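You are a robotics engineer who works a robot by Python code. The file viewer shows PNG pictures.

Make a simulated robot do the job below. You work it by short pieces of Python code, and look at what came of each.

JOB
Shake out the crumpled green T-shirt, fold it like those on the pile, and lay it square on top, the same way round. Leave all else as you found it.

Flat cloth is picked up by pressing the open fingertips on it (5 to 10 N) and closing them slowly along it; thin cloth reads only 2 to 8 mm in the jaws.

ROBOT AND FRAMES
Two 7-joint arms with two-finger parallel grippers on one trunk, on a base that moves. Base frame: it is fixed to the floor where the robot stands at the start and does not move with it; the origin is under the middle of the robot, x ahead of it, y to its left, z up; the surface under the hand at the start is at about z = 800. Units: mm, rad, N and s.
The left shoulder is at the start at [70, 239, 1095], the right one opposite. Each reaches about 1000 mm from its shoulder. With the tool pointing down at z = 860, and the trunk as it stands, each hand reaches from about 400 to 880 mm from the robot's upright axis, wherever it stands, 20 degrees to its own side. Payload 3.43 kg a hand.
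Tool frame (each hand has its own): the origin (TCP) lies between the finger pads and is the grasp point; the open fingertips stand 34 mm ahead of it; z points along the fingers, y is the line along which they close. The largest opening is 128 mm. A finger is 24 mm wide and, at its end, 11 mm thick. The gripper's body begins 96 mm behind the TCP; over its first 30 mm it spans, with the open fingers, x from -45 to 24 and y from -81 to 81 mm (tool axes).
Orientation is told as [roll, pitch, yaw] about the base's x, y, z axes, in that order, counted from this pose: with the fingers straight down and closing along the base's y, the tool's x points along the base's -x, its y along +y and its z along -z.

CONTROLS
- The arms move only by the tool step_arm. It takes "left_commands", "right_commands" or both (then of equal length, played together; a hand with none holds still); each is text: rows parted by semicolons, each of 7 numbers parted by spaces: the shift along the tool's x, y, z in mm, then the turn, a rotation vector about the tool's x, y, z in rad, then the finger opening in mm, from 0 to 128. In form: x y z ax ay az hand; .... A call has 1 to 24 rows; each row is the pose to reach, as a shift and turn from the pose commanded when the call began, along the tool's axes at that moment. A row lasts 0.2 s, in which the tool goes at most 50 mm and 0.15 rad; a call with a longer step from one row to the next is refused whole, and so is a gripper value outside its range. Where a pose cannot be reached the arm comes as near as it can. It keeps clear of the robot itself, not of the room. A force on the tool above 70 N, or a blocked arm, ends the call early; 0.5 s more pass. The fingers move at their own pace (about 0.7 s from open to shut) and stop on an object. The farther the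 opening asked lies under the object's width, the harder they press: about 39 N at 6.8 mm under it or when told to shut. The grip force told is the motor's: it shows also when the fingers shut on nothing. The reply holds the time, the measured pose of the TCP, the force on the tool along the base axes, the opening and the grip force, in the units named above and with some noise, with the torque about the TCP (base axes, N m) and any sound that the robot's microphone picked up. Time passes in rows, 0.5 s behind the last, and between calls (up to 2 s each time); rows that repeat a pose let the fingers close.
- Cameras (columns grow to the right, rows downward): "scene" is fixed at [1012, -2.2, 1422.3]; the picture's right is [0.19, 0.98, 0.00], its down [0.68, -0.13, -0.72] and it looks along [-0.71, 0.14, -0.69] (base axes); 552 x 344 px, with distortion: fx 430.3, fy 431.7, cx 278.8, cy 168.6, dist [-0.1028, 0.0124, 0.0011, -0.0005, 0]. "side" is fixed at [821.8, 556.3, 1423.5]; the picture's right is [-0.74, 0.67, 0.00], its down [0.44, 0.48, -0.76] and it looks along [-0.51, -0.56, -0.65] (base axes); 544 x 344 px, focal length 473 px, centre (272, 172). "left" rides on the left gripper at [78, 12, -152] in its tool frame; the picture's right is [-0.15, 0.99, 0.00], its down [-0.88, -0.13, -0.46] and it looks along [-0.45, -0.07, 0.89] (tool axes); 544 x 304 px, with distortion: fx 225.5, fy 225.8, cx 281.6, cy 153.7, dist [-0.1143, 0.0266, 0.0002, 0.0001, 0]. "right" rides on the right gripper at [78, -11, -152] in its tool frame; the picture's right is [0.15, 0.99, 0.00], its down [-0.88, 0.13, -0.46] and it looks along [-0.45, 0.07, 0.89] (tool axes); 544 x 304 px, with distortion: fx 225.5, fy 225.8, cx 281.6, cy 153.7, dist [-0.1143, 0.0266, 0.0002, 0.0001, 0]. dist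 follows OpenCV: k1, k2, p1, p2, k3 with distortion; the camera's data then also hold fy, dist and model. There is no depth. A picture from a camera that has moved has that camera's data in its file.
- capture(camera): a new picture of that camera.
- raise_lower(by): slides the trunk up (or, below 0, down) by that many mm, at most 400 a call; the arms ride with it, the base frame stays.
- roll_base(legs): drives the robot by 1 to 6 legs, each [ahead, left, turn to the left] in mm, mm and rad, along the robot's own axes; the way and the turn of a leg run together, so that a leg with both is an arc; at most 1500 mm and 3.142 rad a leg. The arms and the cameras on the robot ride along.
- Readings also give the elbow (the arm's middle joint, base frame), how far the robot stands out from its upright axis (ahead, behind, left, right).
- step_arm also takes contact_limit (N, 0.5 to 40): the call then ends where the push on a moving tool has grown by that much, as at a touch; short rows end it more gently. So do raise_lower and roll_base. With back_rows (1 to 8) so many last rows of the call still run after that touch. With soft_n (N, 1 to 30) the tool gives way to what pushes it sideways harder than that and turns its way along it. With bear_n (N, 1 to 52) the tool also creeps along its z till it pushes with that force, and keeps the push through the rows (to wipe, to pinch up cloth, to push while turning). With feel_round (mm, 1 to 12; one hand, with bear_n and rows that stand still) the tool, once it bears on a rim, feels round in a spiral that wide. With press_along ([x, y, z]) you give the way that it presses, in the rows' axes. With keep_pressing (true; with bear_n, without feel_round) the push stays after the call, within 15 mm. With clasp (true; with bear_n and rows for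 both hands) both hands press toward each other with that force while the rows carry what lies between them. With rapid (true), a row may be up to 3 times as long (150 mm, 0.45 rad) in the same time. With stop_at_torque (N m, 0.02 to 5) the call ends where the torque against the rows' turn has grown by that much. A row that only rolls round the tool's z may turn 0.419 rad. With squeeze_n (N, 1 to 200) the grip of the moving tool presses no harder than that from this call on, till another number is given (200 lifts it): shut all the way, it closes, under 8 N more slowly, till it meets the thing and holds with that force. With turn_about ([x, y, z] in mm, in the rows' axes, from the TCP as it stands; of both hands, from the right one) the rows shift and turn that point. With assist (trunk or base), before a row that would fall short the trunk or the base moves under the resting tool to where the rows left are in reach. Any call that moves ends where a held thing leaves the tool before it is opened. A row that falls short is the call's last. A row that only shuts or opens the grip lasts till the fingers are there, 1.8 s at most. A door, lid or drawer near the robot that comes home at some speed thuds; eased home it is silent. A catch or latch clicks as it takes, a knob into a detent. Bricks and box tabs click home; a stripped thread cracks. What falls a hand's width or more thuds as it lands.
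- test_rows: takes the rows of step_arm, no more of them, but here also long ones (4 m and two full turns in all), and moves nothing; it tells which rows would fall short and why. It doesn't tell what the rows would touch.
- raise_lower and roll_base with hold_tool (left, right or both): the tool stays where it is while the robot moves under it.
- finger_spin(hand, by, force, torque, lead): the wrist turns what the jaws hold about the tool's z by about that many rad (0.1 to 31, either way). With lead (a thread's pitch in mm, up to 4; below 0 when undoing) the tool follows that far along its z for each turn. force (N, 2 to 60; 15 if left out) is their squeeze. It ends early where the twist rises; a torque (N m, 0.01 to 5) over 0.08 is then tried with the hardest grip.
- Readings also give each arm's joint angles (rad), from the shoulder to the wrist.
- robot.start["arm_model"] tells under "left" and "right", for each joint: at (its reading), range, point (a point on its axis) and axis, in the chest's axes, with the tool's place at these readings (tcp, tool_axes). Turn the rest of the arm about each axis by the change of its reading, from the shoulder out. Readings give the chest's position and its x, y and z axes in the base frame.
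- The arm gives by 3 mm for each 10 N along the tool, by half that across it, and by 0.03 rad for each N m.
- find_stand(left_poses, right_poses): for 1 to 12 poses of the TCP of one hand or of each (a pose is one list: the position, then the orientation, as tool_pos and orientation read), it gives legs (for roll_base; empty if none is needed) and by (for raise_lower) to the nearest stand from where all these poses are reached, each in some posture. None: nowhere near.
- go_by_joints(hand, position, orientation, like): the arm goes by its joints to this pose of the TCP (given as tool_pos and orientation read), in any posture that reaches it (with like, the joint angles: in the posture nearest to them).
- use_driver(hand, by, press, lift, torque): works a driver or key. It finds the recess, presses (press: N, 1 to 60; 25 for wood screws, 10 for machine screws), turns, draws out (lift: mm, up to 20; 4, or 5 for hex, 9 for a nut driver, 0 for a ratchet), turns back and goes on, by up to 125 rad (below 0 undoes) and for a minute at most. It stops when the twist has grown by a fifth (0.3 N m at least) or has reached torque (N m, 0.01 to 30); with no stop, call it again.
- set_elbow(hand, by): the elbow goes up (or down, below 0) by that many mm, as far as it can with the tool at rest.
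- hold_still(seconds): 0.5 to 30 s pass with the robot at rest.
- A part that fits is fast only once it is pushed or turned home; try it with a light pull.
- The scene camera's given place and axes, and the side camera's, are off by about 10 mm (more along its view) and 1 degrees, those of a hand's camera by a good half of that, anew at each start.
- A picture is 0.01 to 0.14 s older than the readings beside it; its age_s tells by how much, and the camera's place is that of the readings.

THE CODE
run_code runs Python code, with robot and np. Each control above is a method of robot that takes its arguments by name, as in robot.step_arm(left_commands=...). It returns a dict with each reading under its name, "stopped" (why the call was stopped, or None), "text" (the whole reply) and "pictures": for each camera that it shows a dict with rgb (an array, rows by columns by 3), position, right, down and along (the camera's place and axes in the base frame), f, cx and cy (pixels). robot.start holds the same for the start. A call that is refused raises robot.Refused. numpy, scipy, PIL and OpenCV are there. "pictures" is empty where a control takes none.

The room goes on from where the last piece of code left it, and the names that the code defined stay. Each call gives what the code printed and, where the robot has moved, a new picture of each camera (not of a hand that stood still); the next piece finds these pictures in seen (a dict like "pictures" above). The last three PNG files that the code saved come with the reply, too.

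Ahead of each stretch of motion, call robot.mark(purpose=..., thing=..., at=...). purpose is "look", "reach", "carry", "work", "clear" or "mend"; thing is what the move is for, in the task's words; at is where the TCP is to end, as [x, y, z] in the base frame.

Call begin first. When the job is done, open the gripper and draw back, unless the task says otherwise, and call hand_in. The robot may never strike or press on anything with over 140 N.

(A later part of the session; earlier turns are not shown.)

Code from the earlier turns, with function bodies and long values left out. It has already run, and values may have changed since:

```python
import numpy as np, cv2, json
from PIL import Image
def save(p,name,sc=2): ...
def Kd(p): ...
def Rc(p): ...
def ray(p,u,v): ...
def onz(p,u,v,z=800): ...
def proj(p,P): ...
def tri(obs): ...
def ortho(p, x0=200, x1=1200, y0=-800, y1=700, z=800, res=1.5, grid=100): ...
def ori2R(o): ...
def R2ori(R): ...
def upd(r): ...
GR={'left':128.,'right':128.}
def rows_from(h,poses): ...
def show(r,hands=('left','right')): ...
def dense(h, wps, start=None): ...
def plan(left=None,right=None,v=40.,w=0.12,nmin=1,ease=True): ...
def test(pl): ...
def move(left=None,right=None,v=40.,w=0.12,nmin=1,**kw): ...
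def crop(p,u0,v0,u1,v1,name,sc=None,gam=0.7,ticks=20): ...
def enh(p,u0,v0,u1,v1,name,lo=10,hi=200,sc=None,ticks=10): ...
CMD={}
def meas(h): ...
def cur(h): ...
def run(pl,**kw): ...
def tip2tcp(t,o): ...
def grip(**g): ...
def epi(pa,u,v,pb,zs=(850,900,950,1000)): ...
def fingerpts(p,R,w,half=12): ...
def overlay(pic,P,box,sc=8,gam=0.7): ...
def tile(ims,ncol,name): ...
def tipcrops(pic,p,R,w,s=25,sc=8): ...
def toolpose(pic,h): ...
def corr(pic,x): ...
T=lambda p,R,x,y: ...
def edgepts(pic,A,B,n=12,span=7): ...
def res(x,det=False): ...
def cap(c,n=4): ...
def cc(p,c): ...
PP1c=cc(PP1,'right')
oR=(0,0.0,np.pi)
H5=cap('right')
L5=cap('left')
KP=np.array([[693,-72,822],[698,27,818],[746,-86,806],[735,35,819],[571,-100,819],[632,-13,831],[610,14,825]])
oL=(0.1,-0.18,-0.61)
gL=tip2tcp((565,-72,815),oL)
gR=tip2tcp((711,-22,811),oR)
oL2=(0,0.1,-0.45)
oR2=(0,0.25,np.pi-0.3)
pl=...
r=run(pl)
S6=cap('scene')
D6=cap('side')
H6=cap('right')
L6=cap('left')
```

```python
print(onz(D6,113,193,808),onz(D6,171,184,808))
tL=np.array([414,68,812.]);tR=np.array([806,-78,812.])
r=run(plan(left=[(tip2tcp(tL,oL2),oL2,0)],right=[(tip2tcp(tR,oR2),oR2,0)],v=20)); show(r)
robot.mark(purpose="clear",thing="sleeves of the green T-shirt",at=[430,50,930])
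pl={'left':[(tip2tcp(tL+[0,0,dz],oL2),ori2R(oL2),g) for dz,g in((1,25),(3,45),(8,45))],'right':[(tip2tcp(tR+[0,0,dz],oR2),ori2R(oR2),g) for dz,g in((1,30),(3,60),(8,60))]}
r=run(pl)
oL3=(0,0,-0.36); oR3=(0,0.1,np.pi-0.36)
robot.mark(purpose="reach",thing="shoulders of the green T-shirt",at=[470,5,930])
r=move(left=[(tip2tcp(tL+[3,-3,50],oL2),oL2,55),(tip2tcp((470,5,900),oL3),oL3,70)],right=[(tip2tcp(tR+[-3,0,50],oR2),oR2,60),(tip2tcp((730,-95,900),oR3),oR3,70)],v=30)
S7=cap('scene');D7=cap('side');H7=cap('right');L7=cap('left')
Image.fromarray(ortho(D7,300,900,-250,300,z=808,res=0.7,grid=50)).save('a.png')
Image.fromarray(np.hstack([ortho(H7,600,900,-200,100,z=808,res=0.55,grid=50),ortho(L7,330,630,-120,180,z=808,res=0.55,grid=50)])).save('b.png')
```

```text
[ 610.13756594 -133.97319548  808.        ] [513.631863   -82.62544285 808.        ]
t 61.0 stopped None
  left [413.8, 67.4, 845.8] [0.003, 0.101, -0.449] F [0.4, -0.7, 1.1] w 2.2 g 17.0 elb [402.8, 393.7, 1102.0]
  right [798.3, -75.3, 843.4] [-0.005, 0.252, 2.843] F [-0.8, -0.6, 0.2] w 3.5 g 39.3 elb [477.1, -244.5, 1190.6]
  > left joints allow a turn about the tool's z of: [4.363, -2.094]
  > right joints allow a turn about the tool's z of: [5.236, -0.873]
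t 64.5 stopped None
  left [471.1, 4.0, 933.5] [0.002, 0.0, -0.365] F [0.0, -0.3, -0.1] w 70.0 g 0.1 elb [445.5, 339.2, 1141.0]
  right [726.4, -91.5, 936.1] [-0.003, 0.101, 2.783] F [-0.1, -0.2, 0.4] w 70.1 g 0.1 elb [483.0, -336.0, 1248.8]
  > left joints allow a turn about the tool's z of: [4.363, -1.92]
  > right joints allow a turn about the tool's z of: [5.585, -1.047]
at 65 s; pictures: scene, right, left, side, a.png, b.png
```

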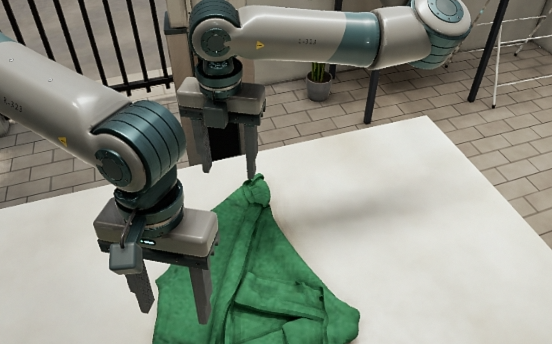

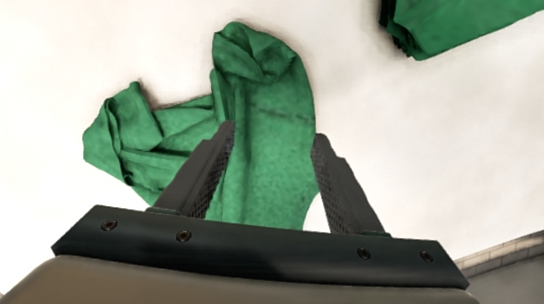

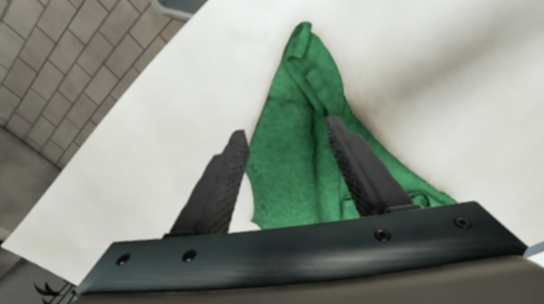

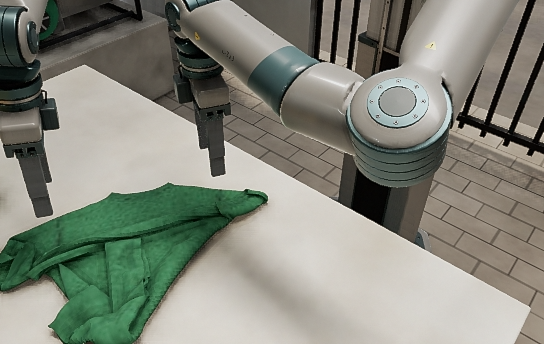

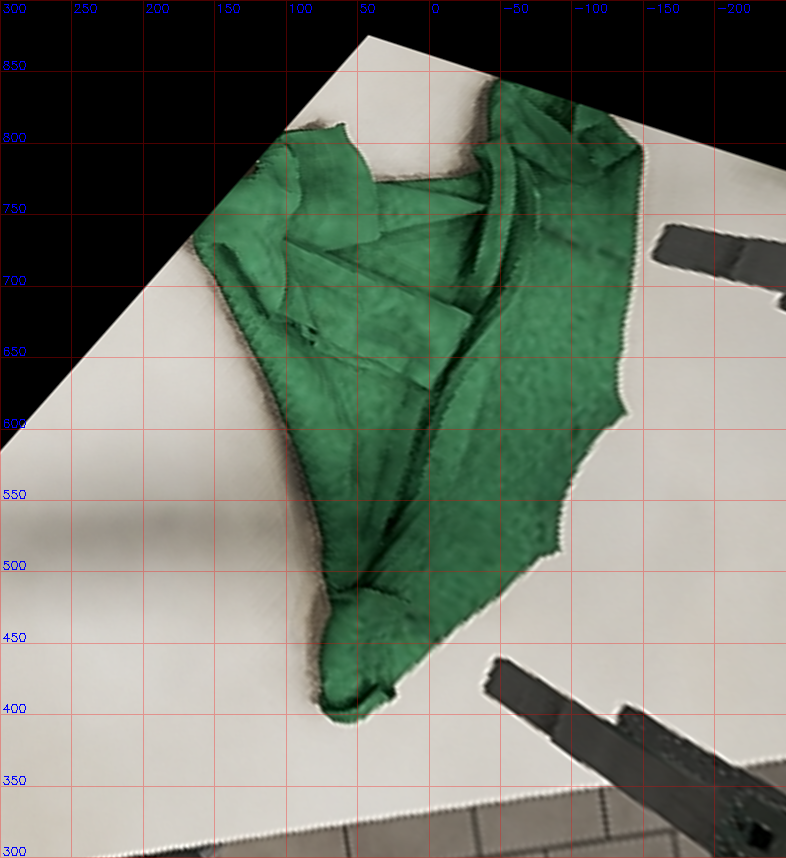

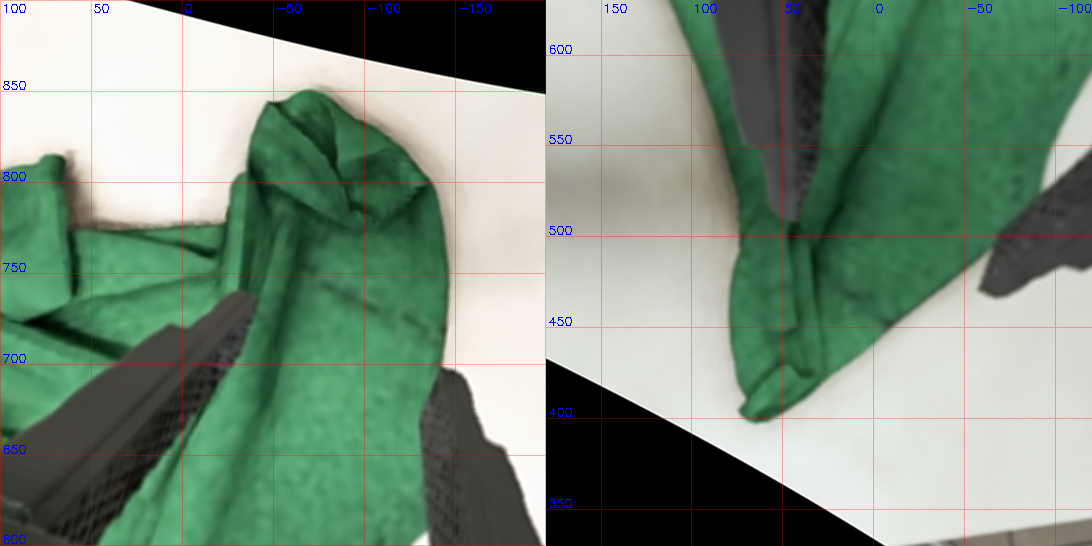

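```python
oL=(0,0,-0.85); oR=(0,0,np.pi-0.03)
tL=np.array([448+0.77*13,-8+0.63*13,807]); tR=np.array([718,-143+13,807.])
robot.mark(purpose="reach",thing="shoulders of the green T-shirt",at=[float(x) for x in tip2tcp(tL,oL)])
r=run(plan(left=[(tip2tcp(tL+[0,0,35],oL),oL,52),(tip2tcp(tL,oL),oL,50)],right=[(tip2tcp(tR+[0,0,35],oR),oR,52),(tip2tcp(tR,oR),oR,50)],v=28)); show(r)
def still(gs): return '; '.join('0 0 0 0 0 0 %.1f'%g for g in gs)
r=upd(robot.step_arm(left_commands=still([50]*4),right_commands=still([50]*4),bear_n=6)); CMD.clear(); show(r)
H8=cap('right');L8=cap('left'); crop(H8,150,20,420,230,'a.png');crop(L8,150,0,440,230,'b.png')
```

```text
t 66.6 stopped None
  left [455.8, -2.2, 841.3] [0.009, 0.003, -0.854] F [0.2, -0.7, -0.6] w 50.8 g 0.1 elb [434.5, 331.9, 1111.7]
  right [721.4, -131.8, 840.0] [-0.004, -0.003, 3.112] F [-0.2, -0.6, -0.7] w 49.8 g 0.1 elb [470.6, -332.0, 1190.9]
  > left joints allow a turn about the tool's z of: [4.014, -2.618]
  > right joints allow a turn about the tool's z of: [5.411, -0.524]
t 67.7 stopped None
  left [455.5, -2.3, 834.9] [0.012, 0.0, -0.855] F [0.2, 0.3, 6.8] w 50.9 g 0.6 elb [431.9, 334.3, 1110.4]
  right [719.5, -131.2, 835.5] [-0.006, 0.0, 3.113] F [-0.1, 0.1, 5.7] w 49.8 g 0.1 elb [465.7, -332.6, 1189.5]
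  > left joints allow a turn about the tool's z of: [4.014, -2.793]
  > right joints allow a turn about the tool's z of: [5.411, -0.524]
at 68 s; pictures: scene, right, left, side, a.png, b.png
```

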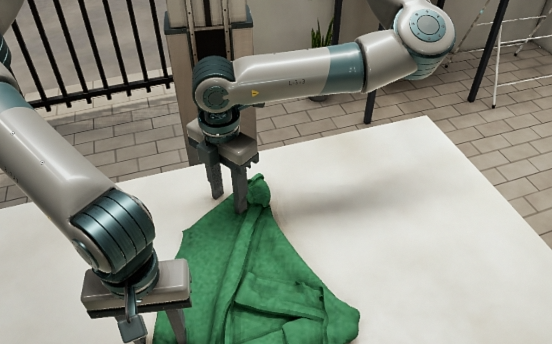

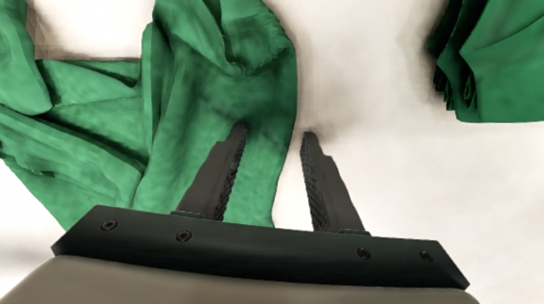

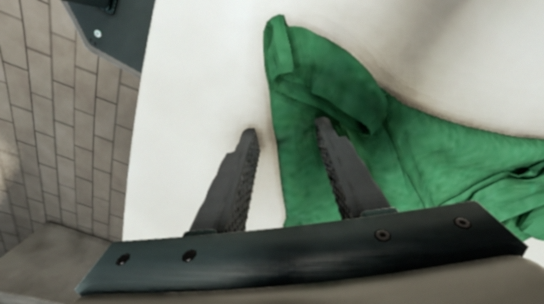

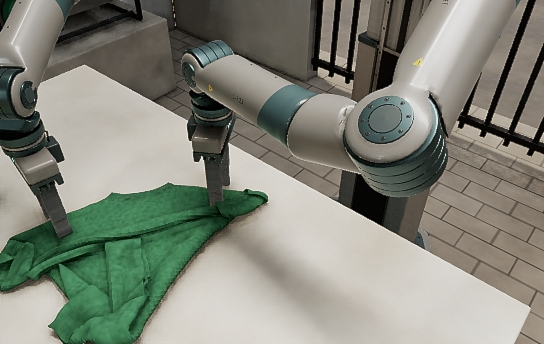

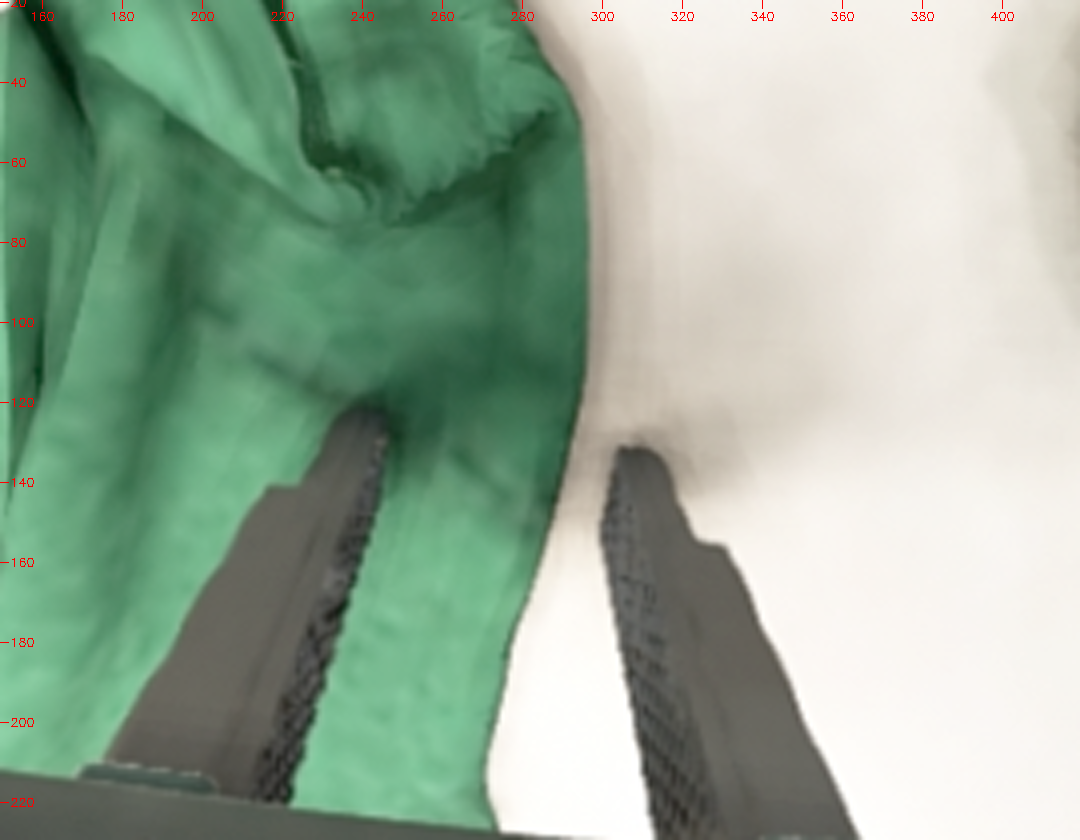

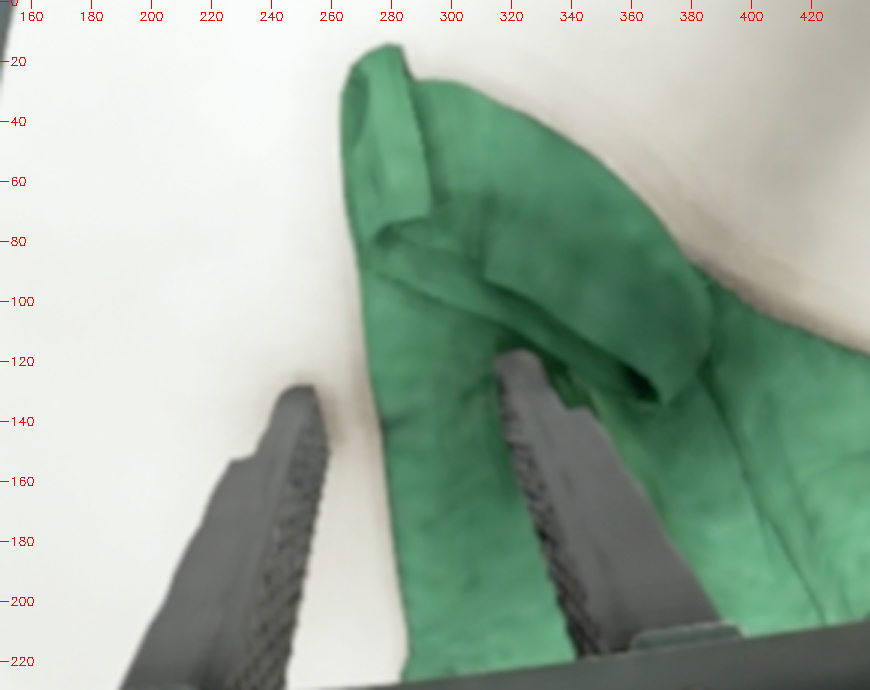

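```python
robot.mark(purpose="work",thing="green T-shirt (take by the shoulders, shake out)",at=[470,20,930])
r=upd(robot.step_arm(left_commands=still([30,12,0]),right_commands=still([30,12,0]),bear_n=6)); CMD.clear(); GR.update(left=0,right=0); show(r)
pL,_=meas('left');pR,_=meas('right')
r=move(left=[(pL+[4,6,90],oL,0)],right=[(pR+[-4,6,90],oR,0)],v=30)
```

```text
t 78.5 stopped None
  left [456.7, -2.2, 835.5] [0.013, -0.001, -0.852] F [2.4, 0.0, 6.4] w 3.5 g 11.7 elb [431.9, 334.3, 1110.4]
  right [720.2, -130.0, 835.6] [-0.008, 0.0, 3.114] F [-1.5, 0.4, 6.6] w 3.5 g 11.2 elb [466.6, -331.4, 1190.2]
  > left joints allow a turn about the tool's z of: [4.014, -2.793]
  > right joints allow a turn about the tool's z of: [5.411, -0.524]
t 80.0 stopped None
  left [460.4, 3.4, 924.1] [-0.005, 0.003, -0.851] F [0.4, -0.2, 0.2] w 3.7 g 11.2 elb [449.0, 344.5, 1152.6]
  right [713.0, -126.0, 923.5] [0.004, 0.006, 3.114] F [0.7, 0.4, -0.2] w 3.6 g 11.5 elb [476.4, -356.5, 1237.8]
  > left joints allow a turn about the tool's z of: [3.84, -2.443]
  > right joints allow a turn about the tool's z of: [5.236, -0.698]
at 80 s; pictures: scene, right, left, side
```

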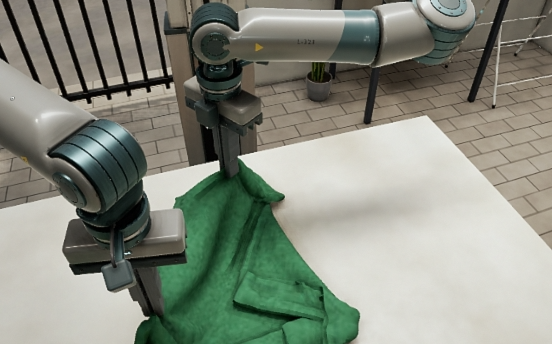

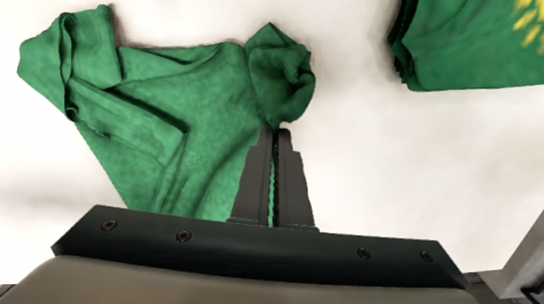

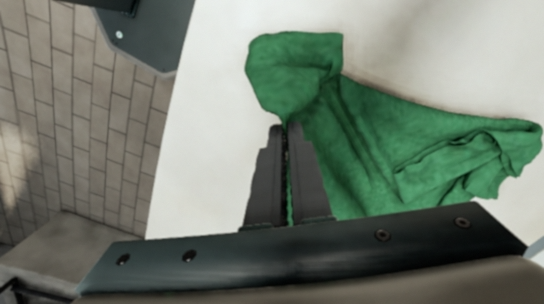

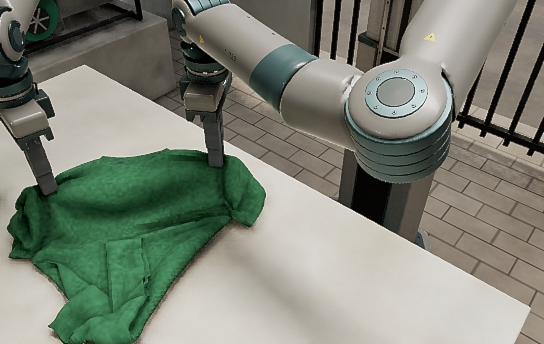

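```python
def pair(c,ang,half,yawoff=0.,pitch=0.,roll=0.):
    # c: centre of the two fingertips; ang: turn of the pair from side-by-side
    e=np.array([-np.sin(ang),np.cos(ang),0]); c=np.array(c,float)
    oL=(roll,pitch,ang-np.pi/2-yawoff); oR=(-roll,pitch,ang+np.pi/2+yawoff)
    return (tip2tcp(c+half*e,oL),oL),(tip2tcp(c-half*e,oR),oR)
def pairs(lst,g=0):
    A=[pair(*a) for a in lst]
    return dict(left=[(a[0][0],a[0][1],g) for a in A],right=[(a[1][0],a[1][1],g) for a in A])
pl=plan(**pairs([((590,-30,1020),0.8,142,0.25,-0.05),((590,10,1170),0.35,142,0.1,-0.12),((580,30,1290),0,142,0,-0.15)]),v=42,w=0.13)
test(pl)
robot.mark(purpose="work",thing="green T-shirt (shake out)",at=[580,177,1324])
r=run(pl,squeeze_n=35); show(r)
S8=cap('scene');D8=cap('side'); save(S8,'a.png'); save(D8,'b.png')
```

```text
13 rows: every row is in reach
t 84.0 stopped None
  left [584.9, 180.2, 1323.6] [-0.006, -0.153, -1.567] F [-0.2, -0.4, 0.4] w 2.8 g 39.1 elb [407.4, 476.1, 1437.8]
  right [580.0, -113.3, 1322.7] [-0.002, -0.148, 1.575] F [-0.4, -0.9, -0.7] w 3.0 g 38.7 elb [427.8, -436.2, 1454.0]
  > left joints allow a turn about the tool's z of: [2.618, -4.014]
  > right joints allow a turn about the tool's z of: [3.84, -2.618]
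at 85 s; pictures: scene, right, left, side, a.png, b.png
```

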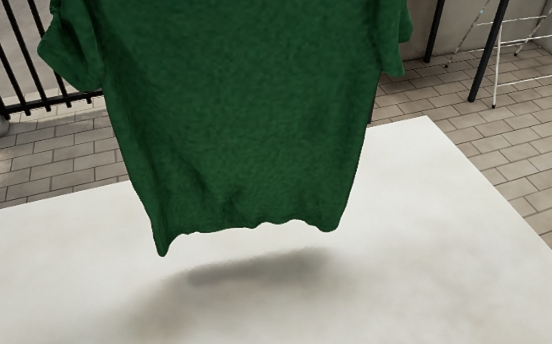

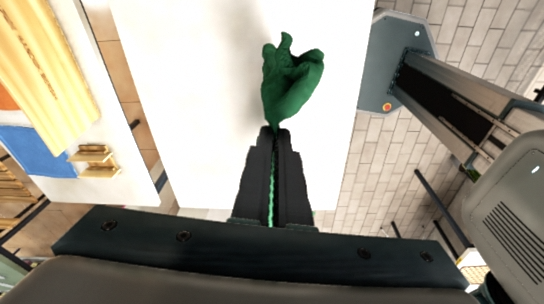

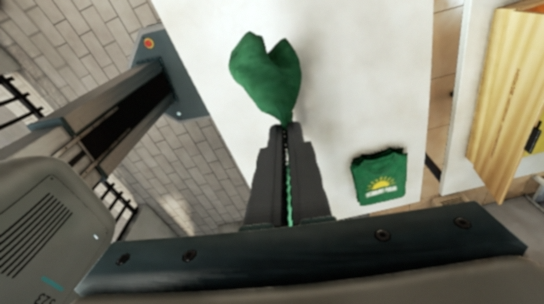

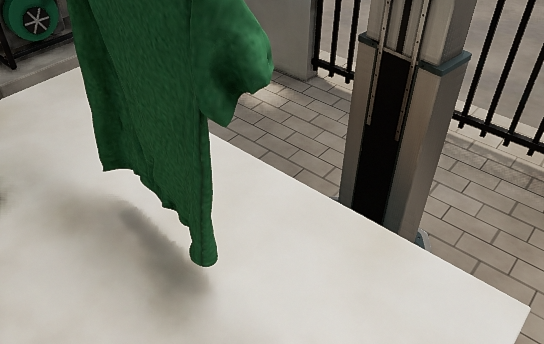

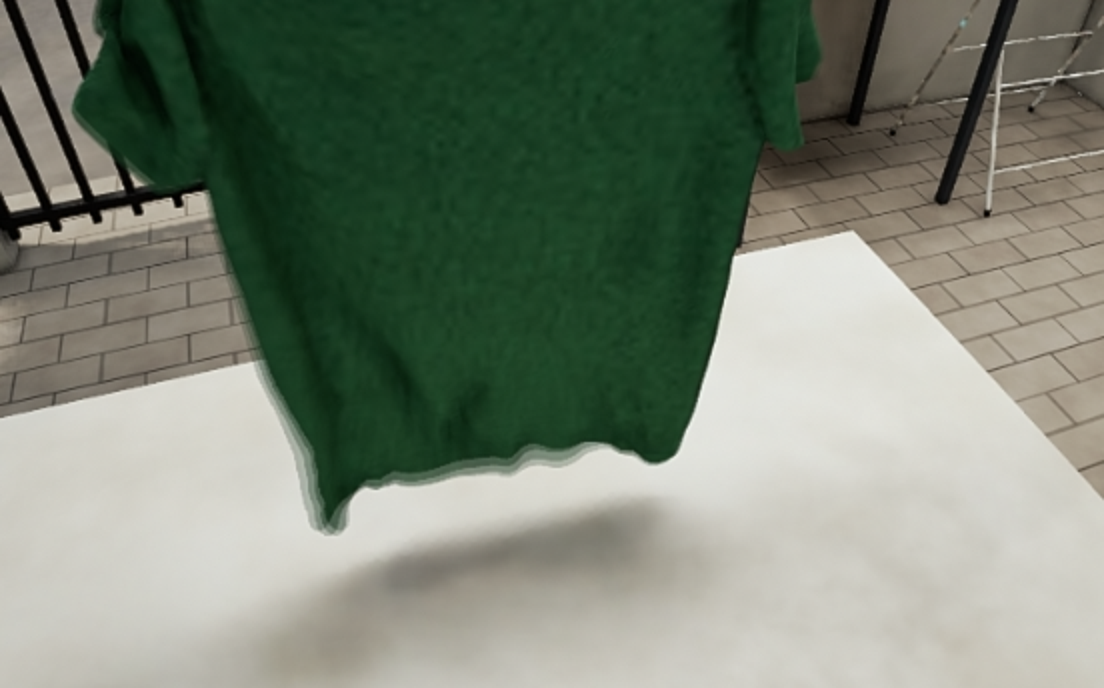

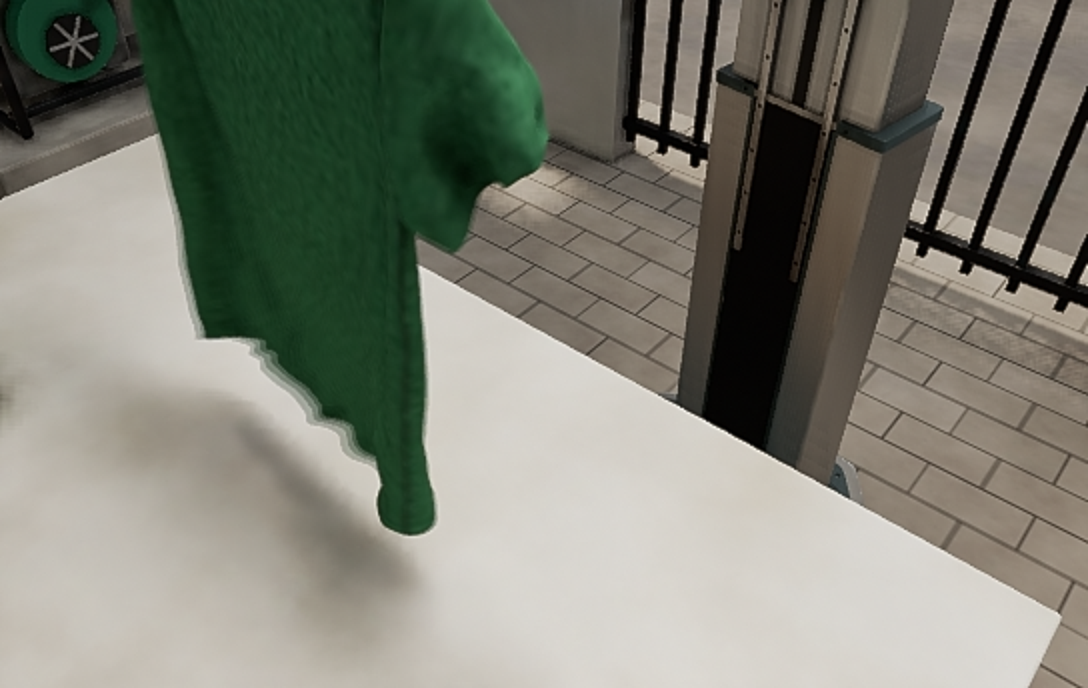

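```python
print(tri([(S8,162,256),(D8,102,168)]),tri([(S8,330,232),(D8,203,267)]))
def offs(dl):
    out={}
    for h in('left','right'):
        p,R=cur(h); out[h]=[(p+np.array(d,float),R,GR[h]) for d in dl]
    return out
up=(35,0,105); dn=(-25,0,-15)
pl=offs([up,up,dn,dn,up,up,dn,dn,up,up,dn,dn,(0,0,0),(0,0,0)])
robot.mark(purpose="work",thing="green T-shirt (shake out)",at=[580,177,1324])
r=run(pl,rapid=True); show(r)
r=upd(robot.hold_still(seconds=1.5))
S8=cap('scene',1);D8=cap('side',1);H8=cap('right',1);L8=cap('left',1); crop(S8,20,0,440,290,'a.png',gam=0.55); crop(D8,50,0,300,290,'b.png',gam=0.55)
tile([overlay(H8,np.zeros((1,3)),(210,10,350,150),4),overlay(L8,np.zeros((1,3)),(200,10,340,150),4)],2,'c.png')
```

```text
(array([ 622.59658843, -115.38243603,  887.51555908]), [1.6, 1.6]) (array([602.69531242, 158.59301407, 858.87198001]), [0.3, 0.3])
t 89.6 stopped None
  left [583.0, 177.6, 1319.6] [-0.004, -0.156, -1.566] F [-0.1, -0.6, -0.4] w 2.8 g 39.2 elb [385.4, 484.9, 1477.1]
  right [579.8, -112.7, 1323.8] [-0.006, -0.143, 1.569] F [-0.4, 0.6, 1.3] w 3.0 g 39.2 elb [419.6, -439.9, 1485.7]
  > left joints allow a turn about the tool's z of: [2.618, -4.014]
  > right joints allow a turn about the tool's z of: [3.84, -2.618]
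at 92 s; pictures: scene, left, side, a.png, b.png, c.png
```

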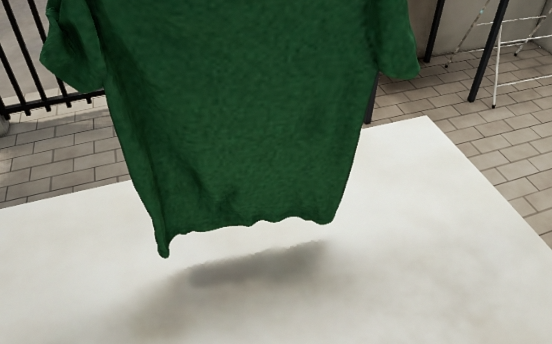

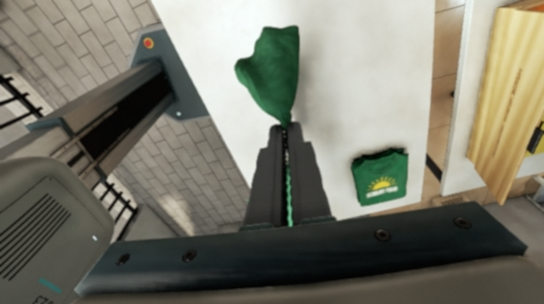

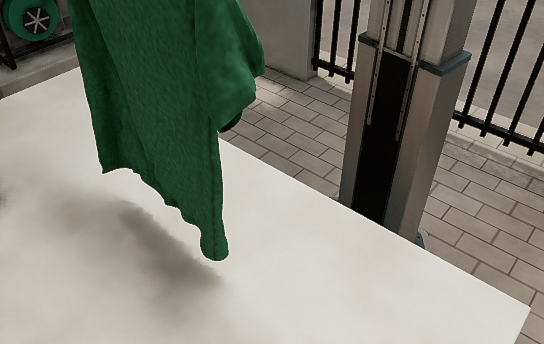

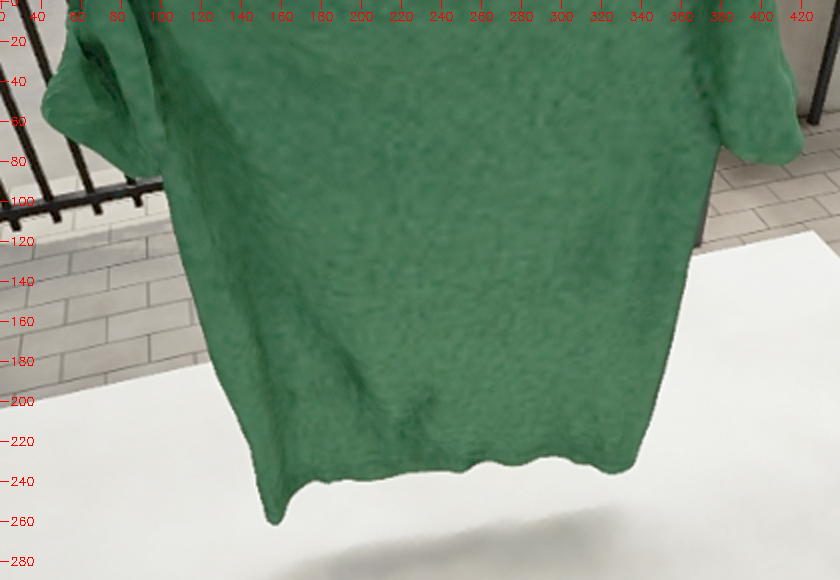

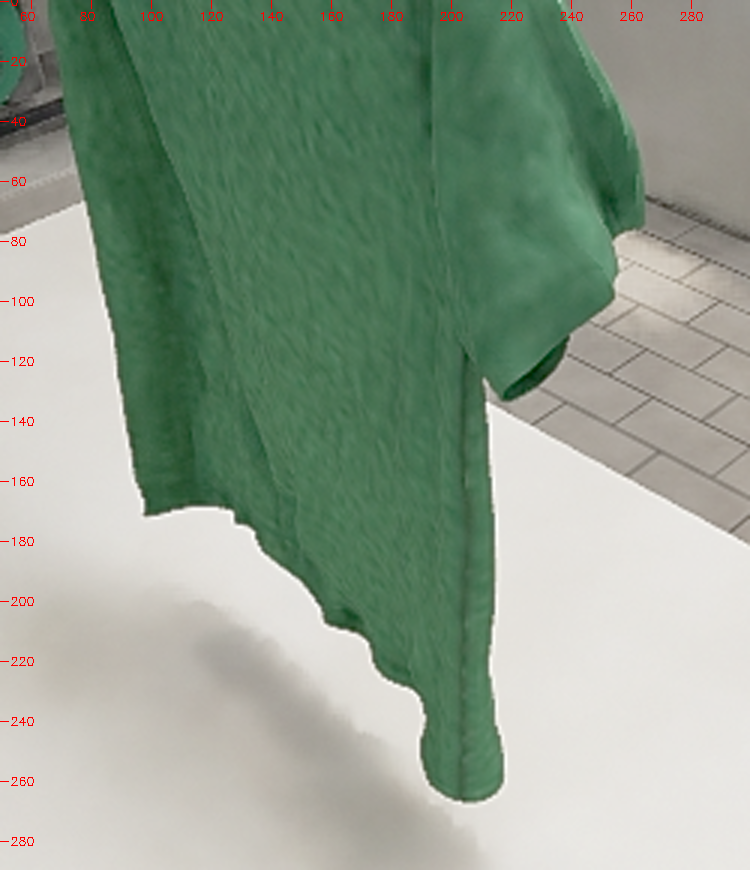

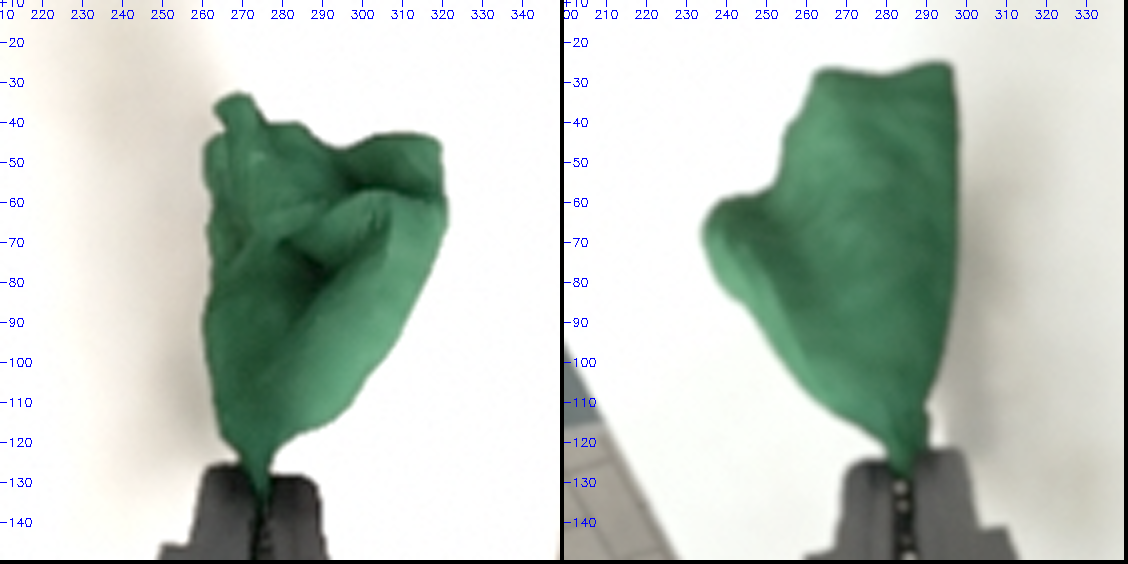

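```python
A=pairs([((760,30,1295),0,143,0,-0.12,0.3),((885,30,1262),0,143,0,-0.1,0.5),((850,30,1205),0,143,0.0,-0.1,0.55),((700,30,1065),0,144,0.08,-0.08,0.55),((560,30,945),0,145,0.18,-0.04,0.5),((465,30,875),0,145,0.25,0,0.45)])
pl=plan(**A,v=42,w=0.13); r=test(pl)
```

```text
22 rows: every row is in reach
at 94 s; pictures: scene, side
```

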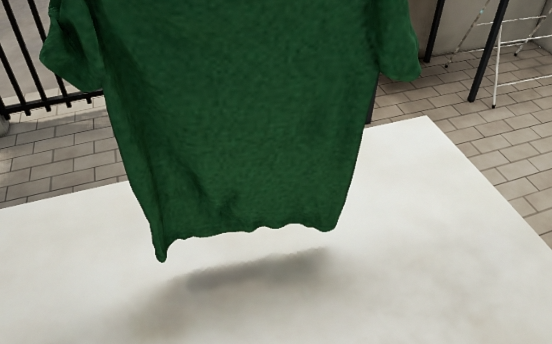

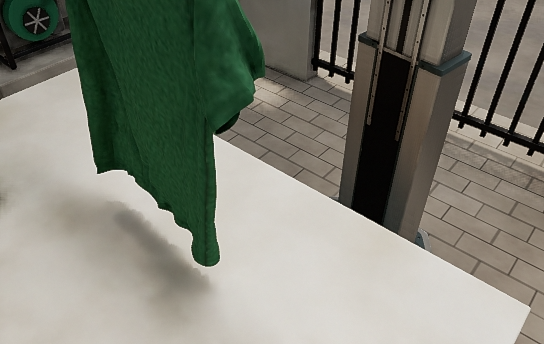

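```python
robot.mark(purpose="work",thing="green T-shirt (lay it flat, face down)",at=[450,175,905])
r=run(pl); show(r)
S9=cap('scene');D9=cap('side');H9=cap('right');L9=cap('left'); save(S9,'a.png'); save(D9,'b.png')
```

```text
t 99.2 stopped None
  left [453.1, 180.3, 902.2] [0.443, -0.009, -1.82] F [0.8, -0.6, 1.1] w 2.8 g 39.1 elb [382.5, 521.5, 1229.8]
  right [452.5, -115.6, 902.6] [-0.446, 0.005, 1.82] F [0.1, 0.5, 0.2] w 3.0 g 39.0 elb [429.5, -452.5, 1225.2]
  > left joints allow a turn about the tool's z of: [3.491, -4.712]
  > right joints allow a turn about the tool's z of: [4.712, -3.665]
at 99 s; pictures: scene, right, left, side, a.png, b.png
```

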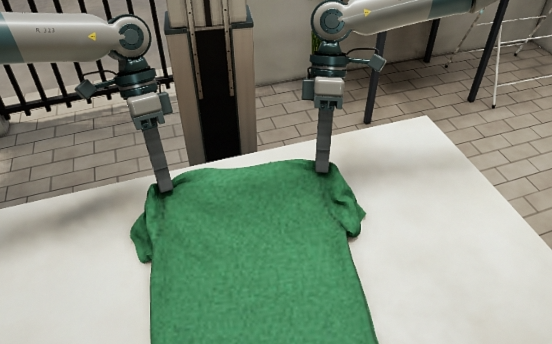

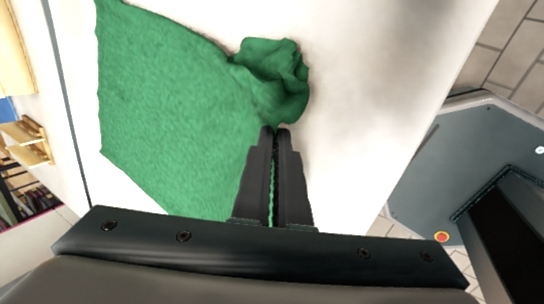

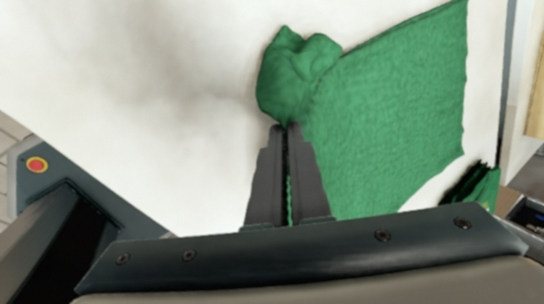

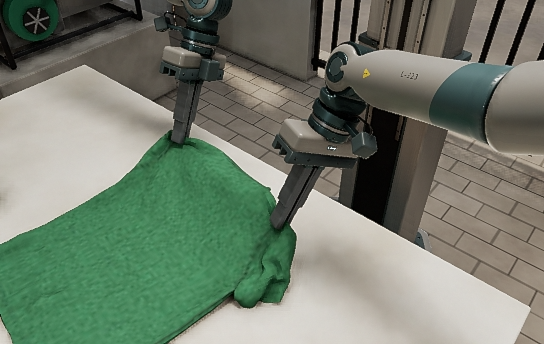

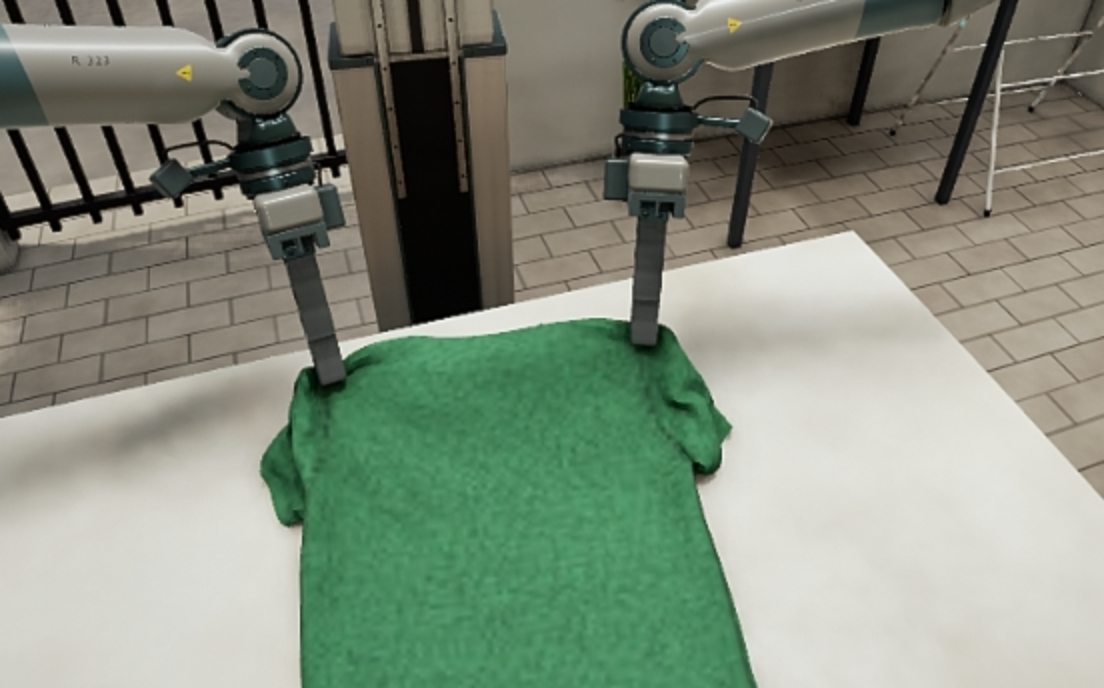

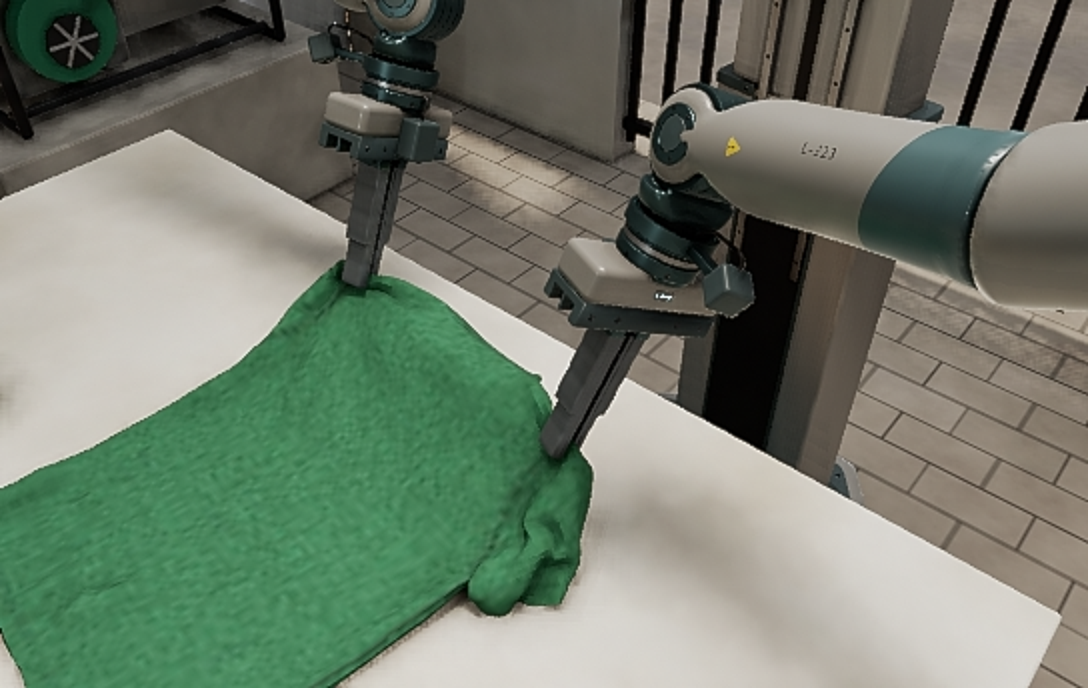

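```python
A=pairs([((442,30,842),0,146,0.3,0,0.35),((444,30,809),0,146,0.33,0,0.25)])
r=run(plan(**A,v=20)); show(r)
robot.mark(purpose="clear",thing="shoulders of the green T-shirt",at=[470,200,930])
pl=offs([(0,0,1),(-1,0,4),(-2,0,12)])
for h in pl: pl[h]=[(p,R,g) for (p,R,_),g in zip(pl[h],(16,30,36))]
r=run(pl)
A=pairs([((440,30,850),0,148,0.3,0,0.2),((480,30,905),0,185,0.1,0,0.1)],g=50)
r=move(**A,v=30)
S10=cap('scene',8);D10=cap('side',8);H10=cap('right');L10=cap('left')
Image.fromarray(ortho(S10,330,800,-300,350,z=808,res=0.65,grid=50)).save('a.png')
Image.fromarray(np.hstack([ortho(L10,330,950,0,350,z=808,res=0.7,grid=50),ortho(H10,330,950,-300,50,z=808,res=0.7,grid=50)])).save('b.png')
Image.fromarray(ortho(D10,330,900,-300,350,z=808,res=0.65,grid=50)).save('c.png')
```

```text
t 101.3 stopped None
  left [437.1, 178.7, 841.4] [0.246, -0.011, -1.897] F [-0.6, -1.7, 0.6] w 2.8 g 39.3 elb [391.8, 500.6, 1218.1]
  right [436.6, -119.3, 840.2] [-0.251, 0.006, 1.898] F [1.0, 1.7, 0.0] w 3.1 g 39.5 elb [430.7, -441.4, 1213.4]
  > left joints allow a turn about the tool's z of: [3.316, -4.887]
  > right joints allow a turn about the tool's z of: [4.712, -3.491]
t 103.9 stopped None
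  left [476.6, 218.0, 934.3] [0.095, -0.009, -1.671] F [-1.2, 0.5, -0.1] w 50.2 g 0.1 elb [388.0, 528.2, 1302.8]
  right [475.6, -155.2, 935.2] [-0.103, 0.002, 1.668] F [0.1, 0.2, -0.7] w 50.1 g 0.1 elb [430.5, -469.8, 1296.4]
  > left joints allow a turn about the tool's z of: [2.967, -3.316]
  > right joints allow a turn about the tool's z of: [3.491, -3.142]
at 104 s; pictures: scene, right, left, side, a.png, b.png, c.png
```

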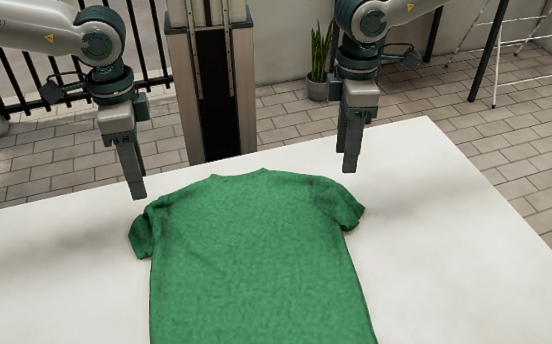

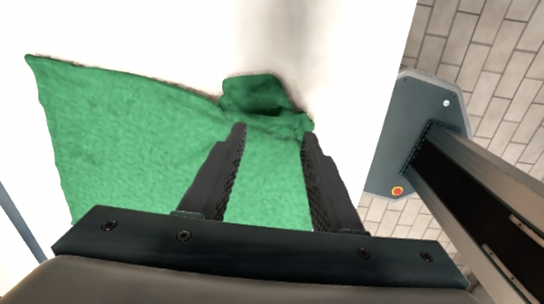

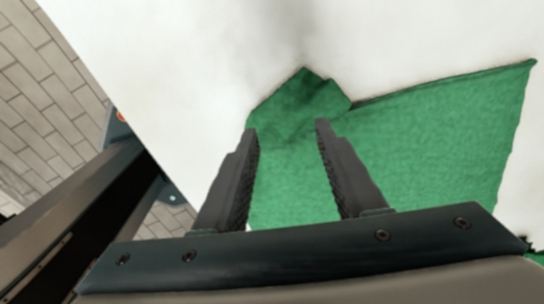

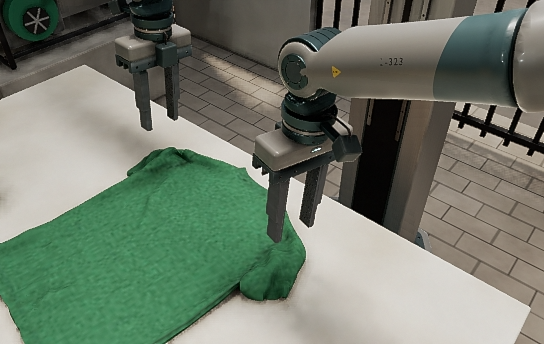

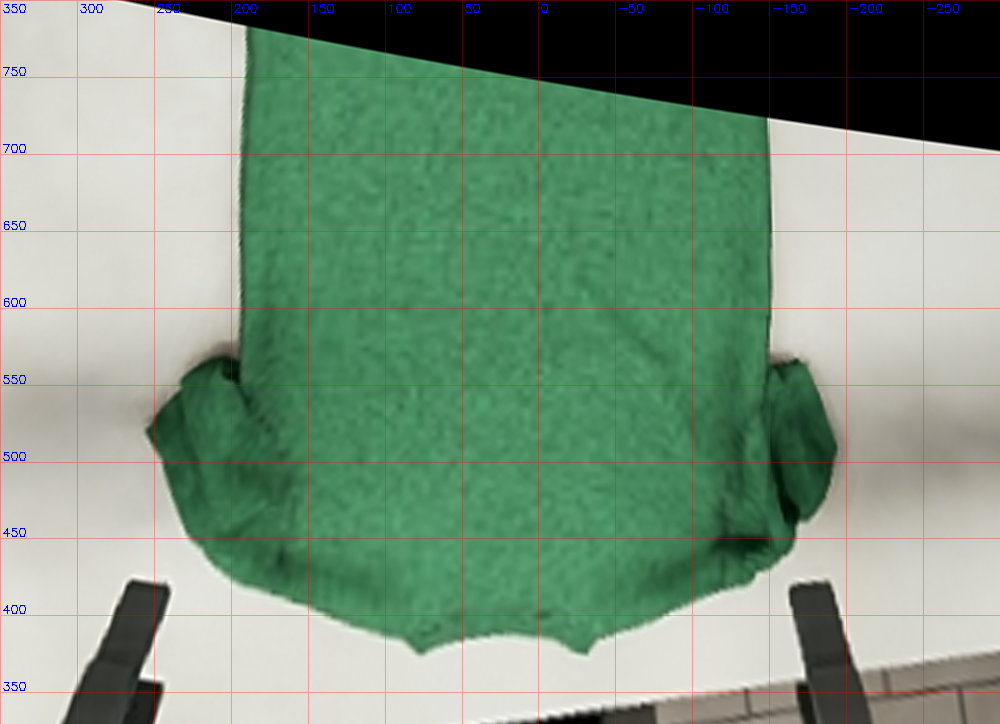

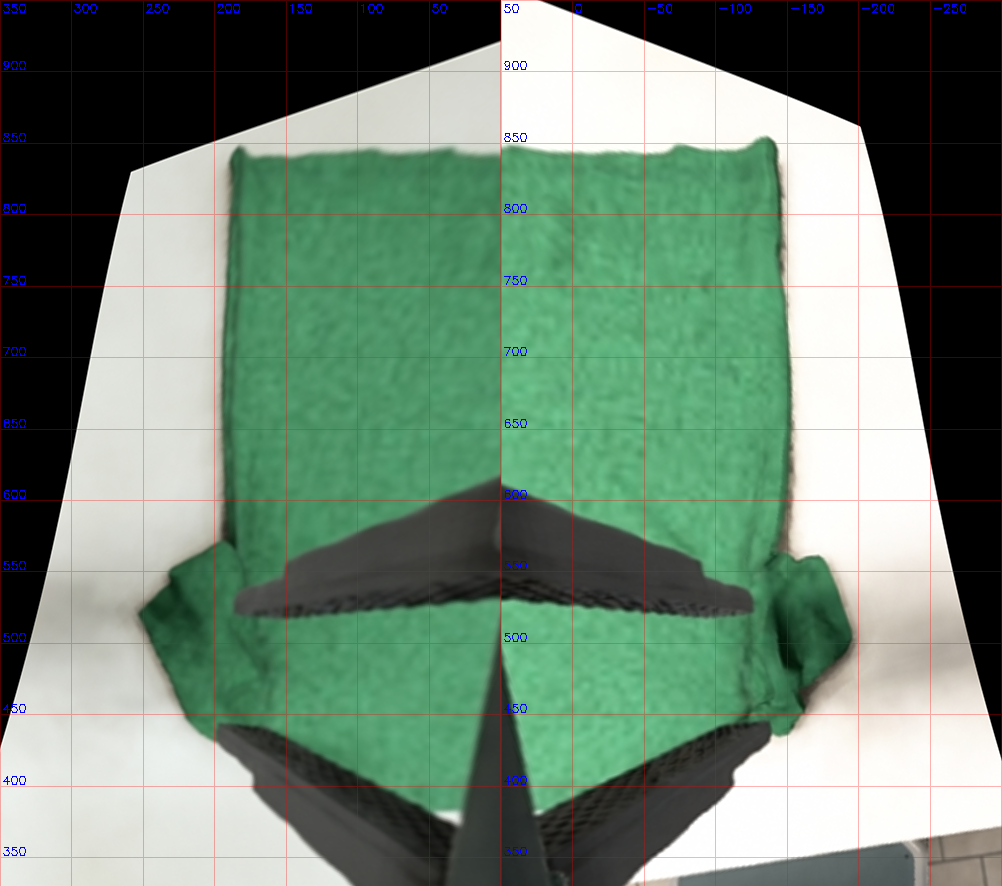

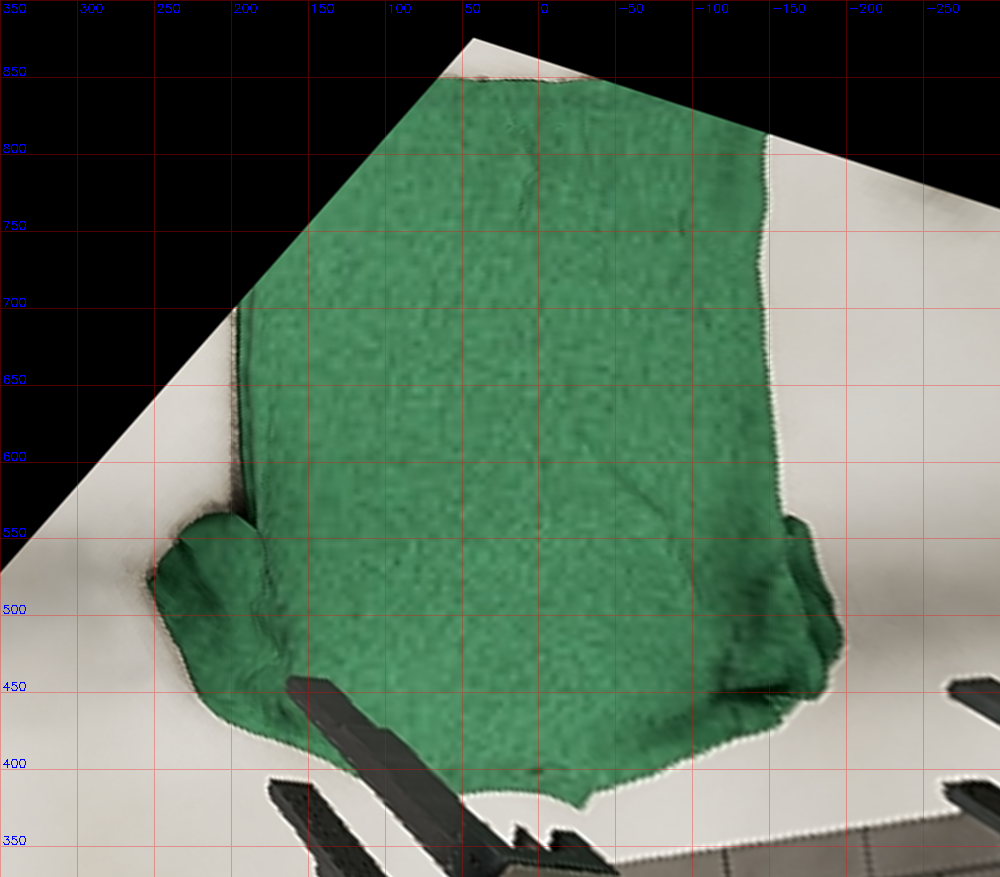

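```python
def enhim(p,u0,v0,u1,v1,sc,lo=0,hi=190):
    enh(p,u0,v0,u1,v1,'tmp_.jpg',lo,hi,sc); return np.array(Image.open('tmp_.jpg'))
tile([enhim(S10,115,180,195,270,6),enhim(H10,210,60,320,150,5),enhim(D10,115,135,205,205,6),enhim(H9,215,25,325,135,5)],2,'a.png')
tile([enhim(S10,300,160,380,245,6),enhim(L10,240,55,360,150,4),enhim(D10,225,215,315,310,6),enhim(L9,245,15,355,135,4)],2,'b.png')
Image.fromarray(np.hstack([ortho(PP1c,740,1040,-520,-200,z=856,res=0.6,grid=50),ortho(L8,740,1040,-520,-200,z=856,res=0.6,grid=50)])).save('c.png')
```

```text
at 104 s; pictures: a.png, b.png, c.png
```

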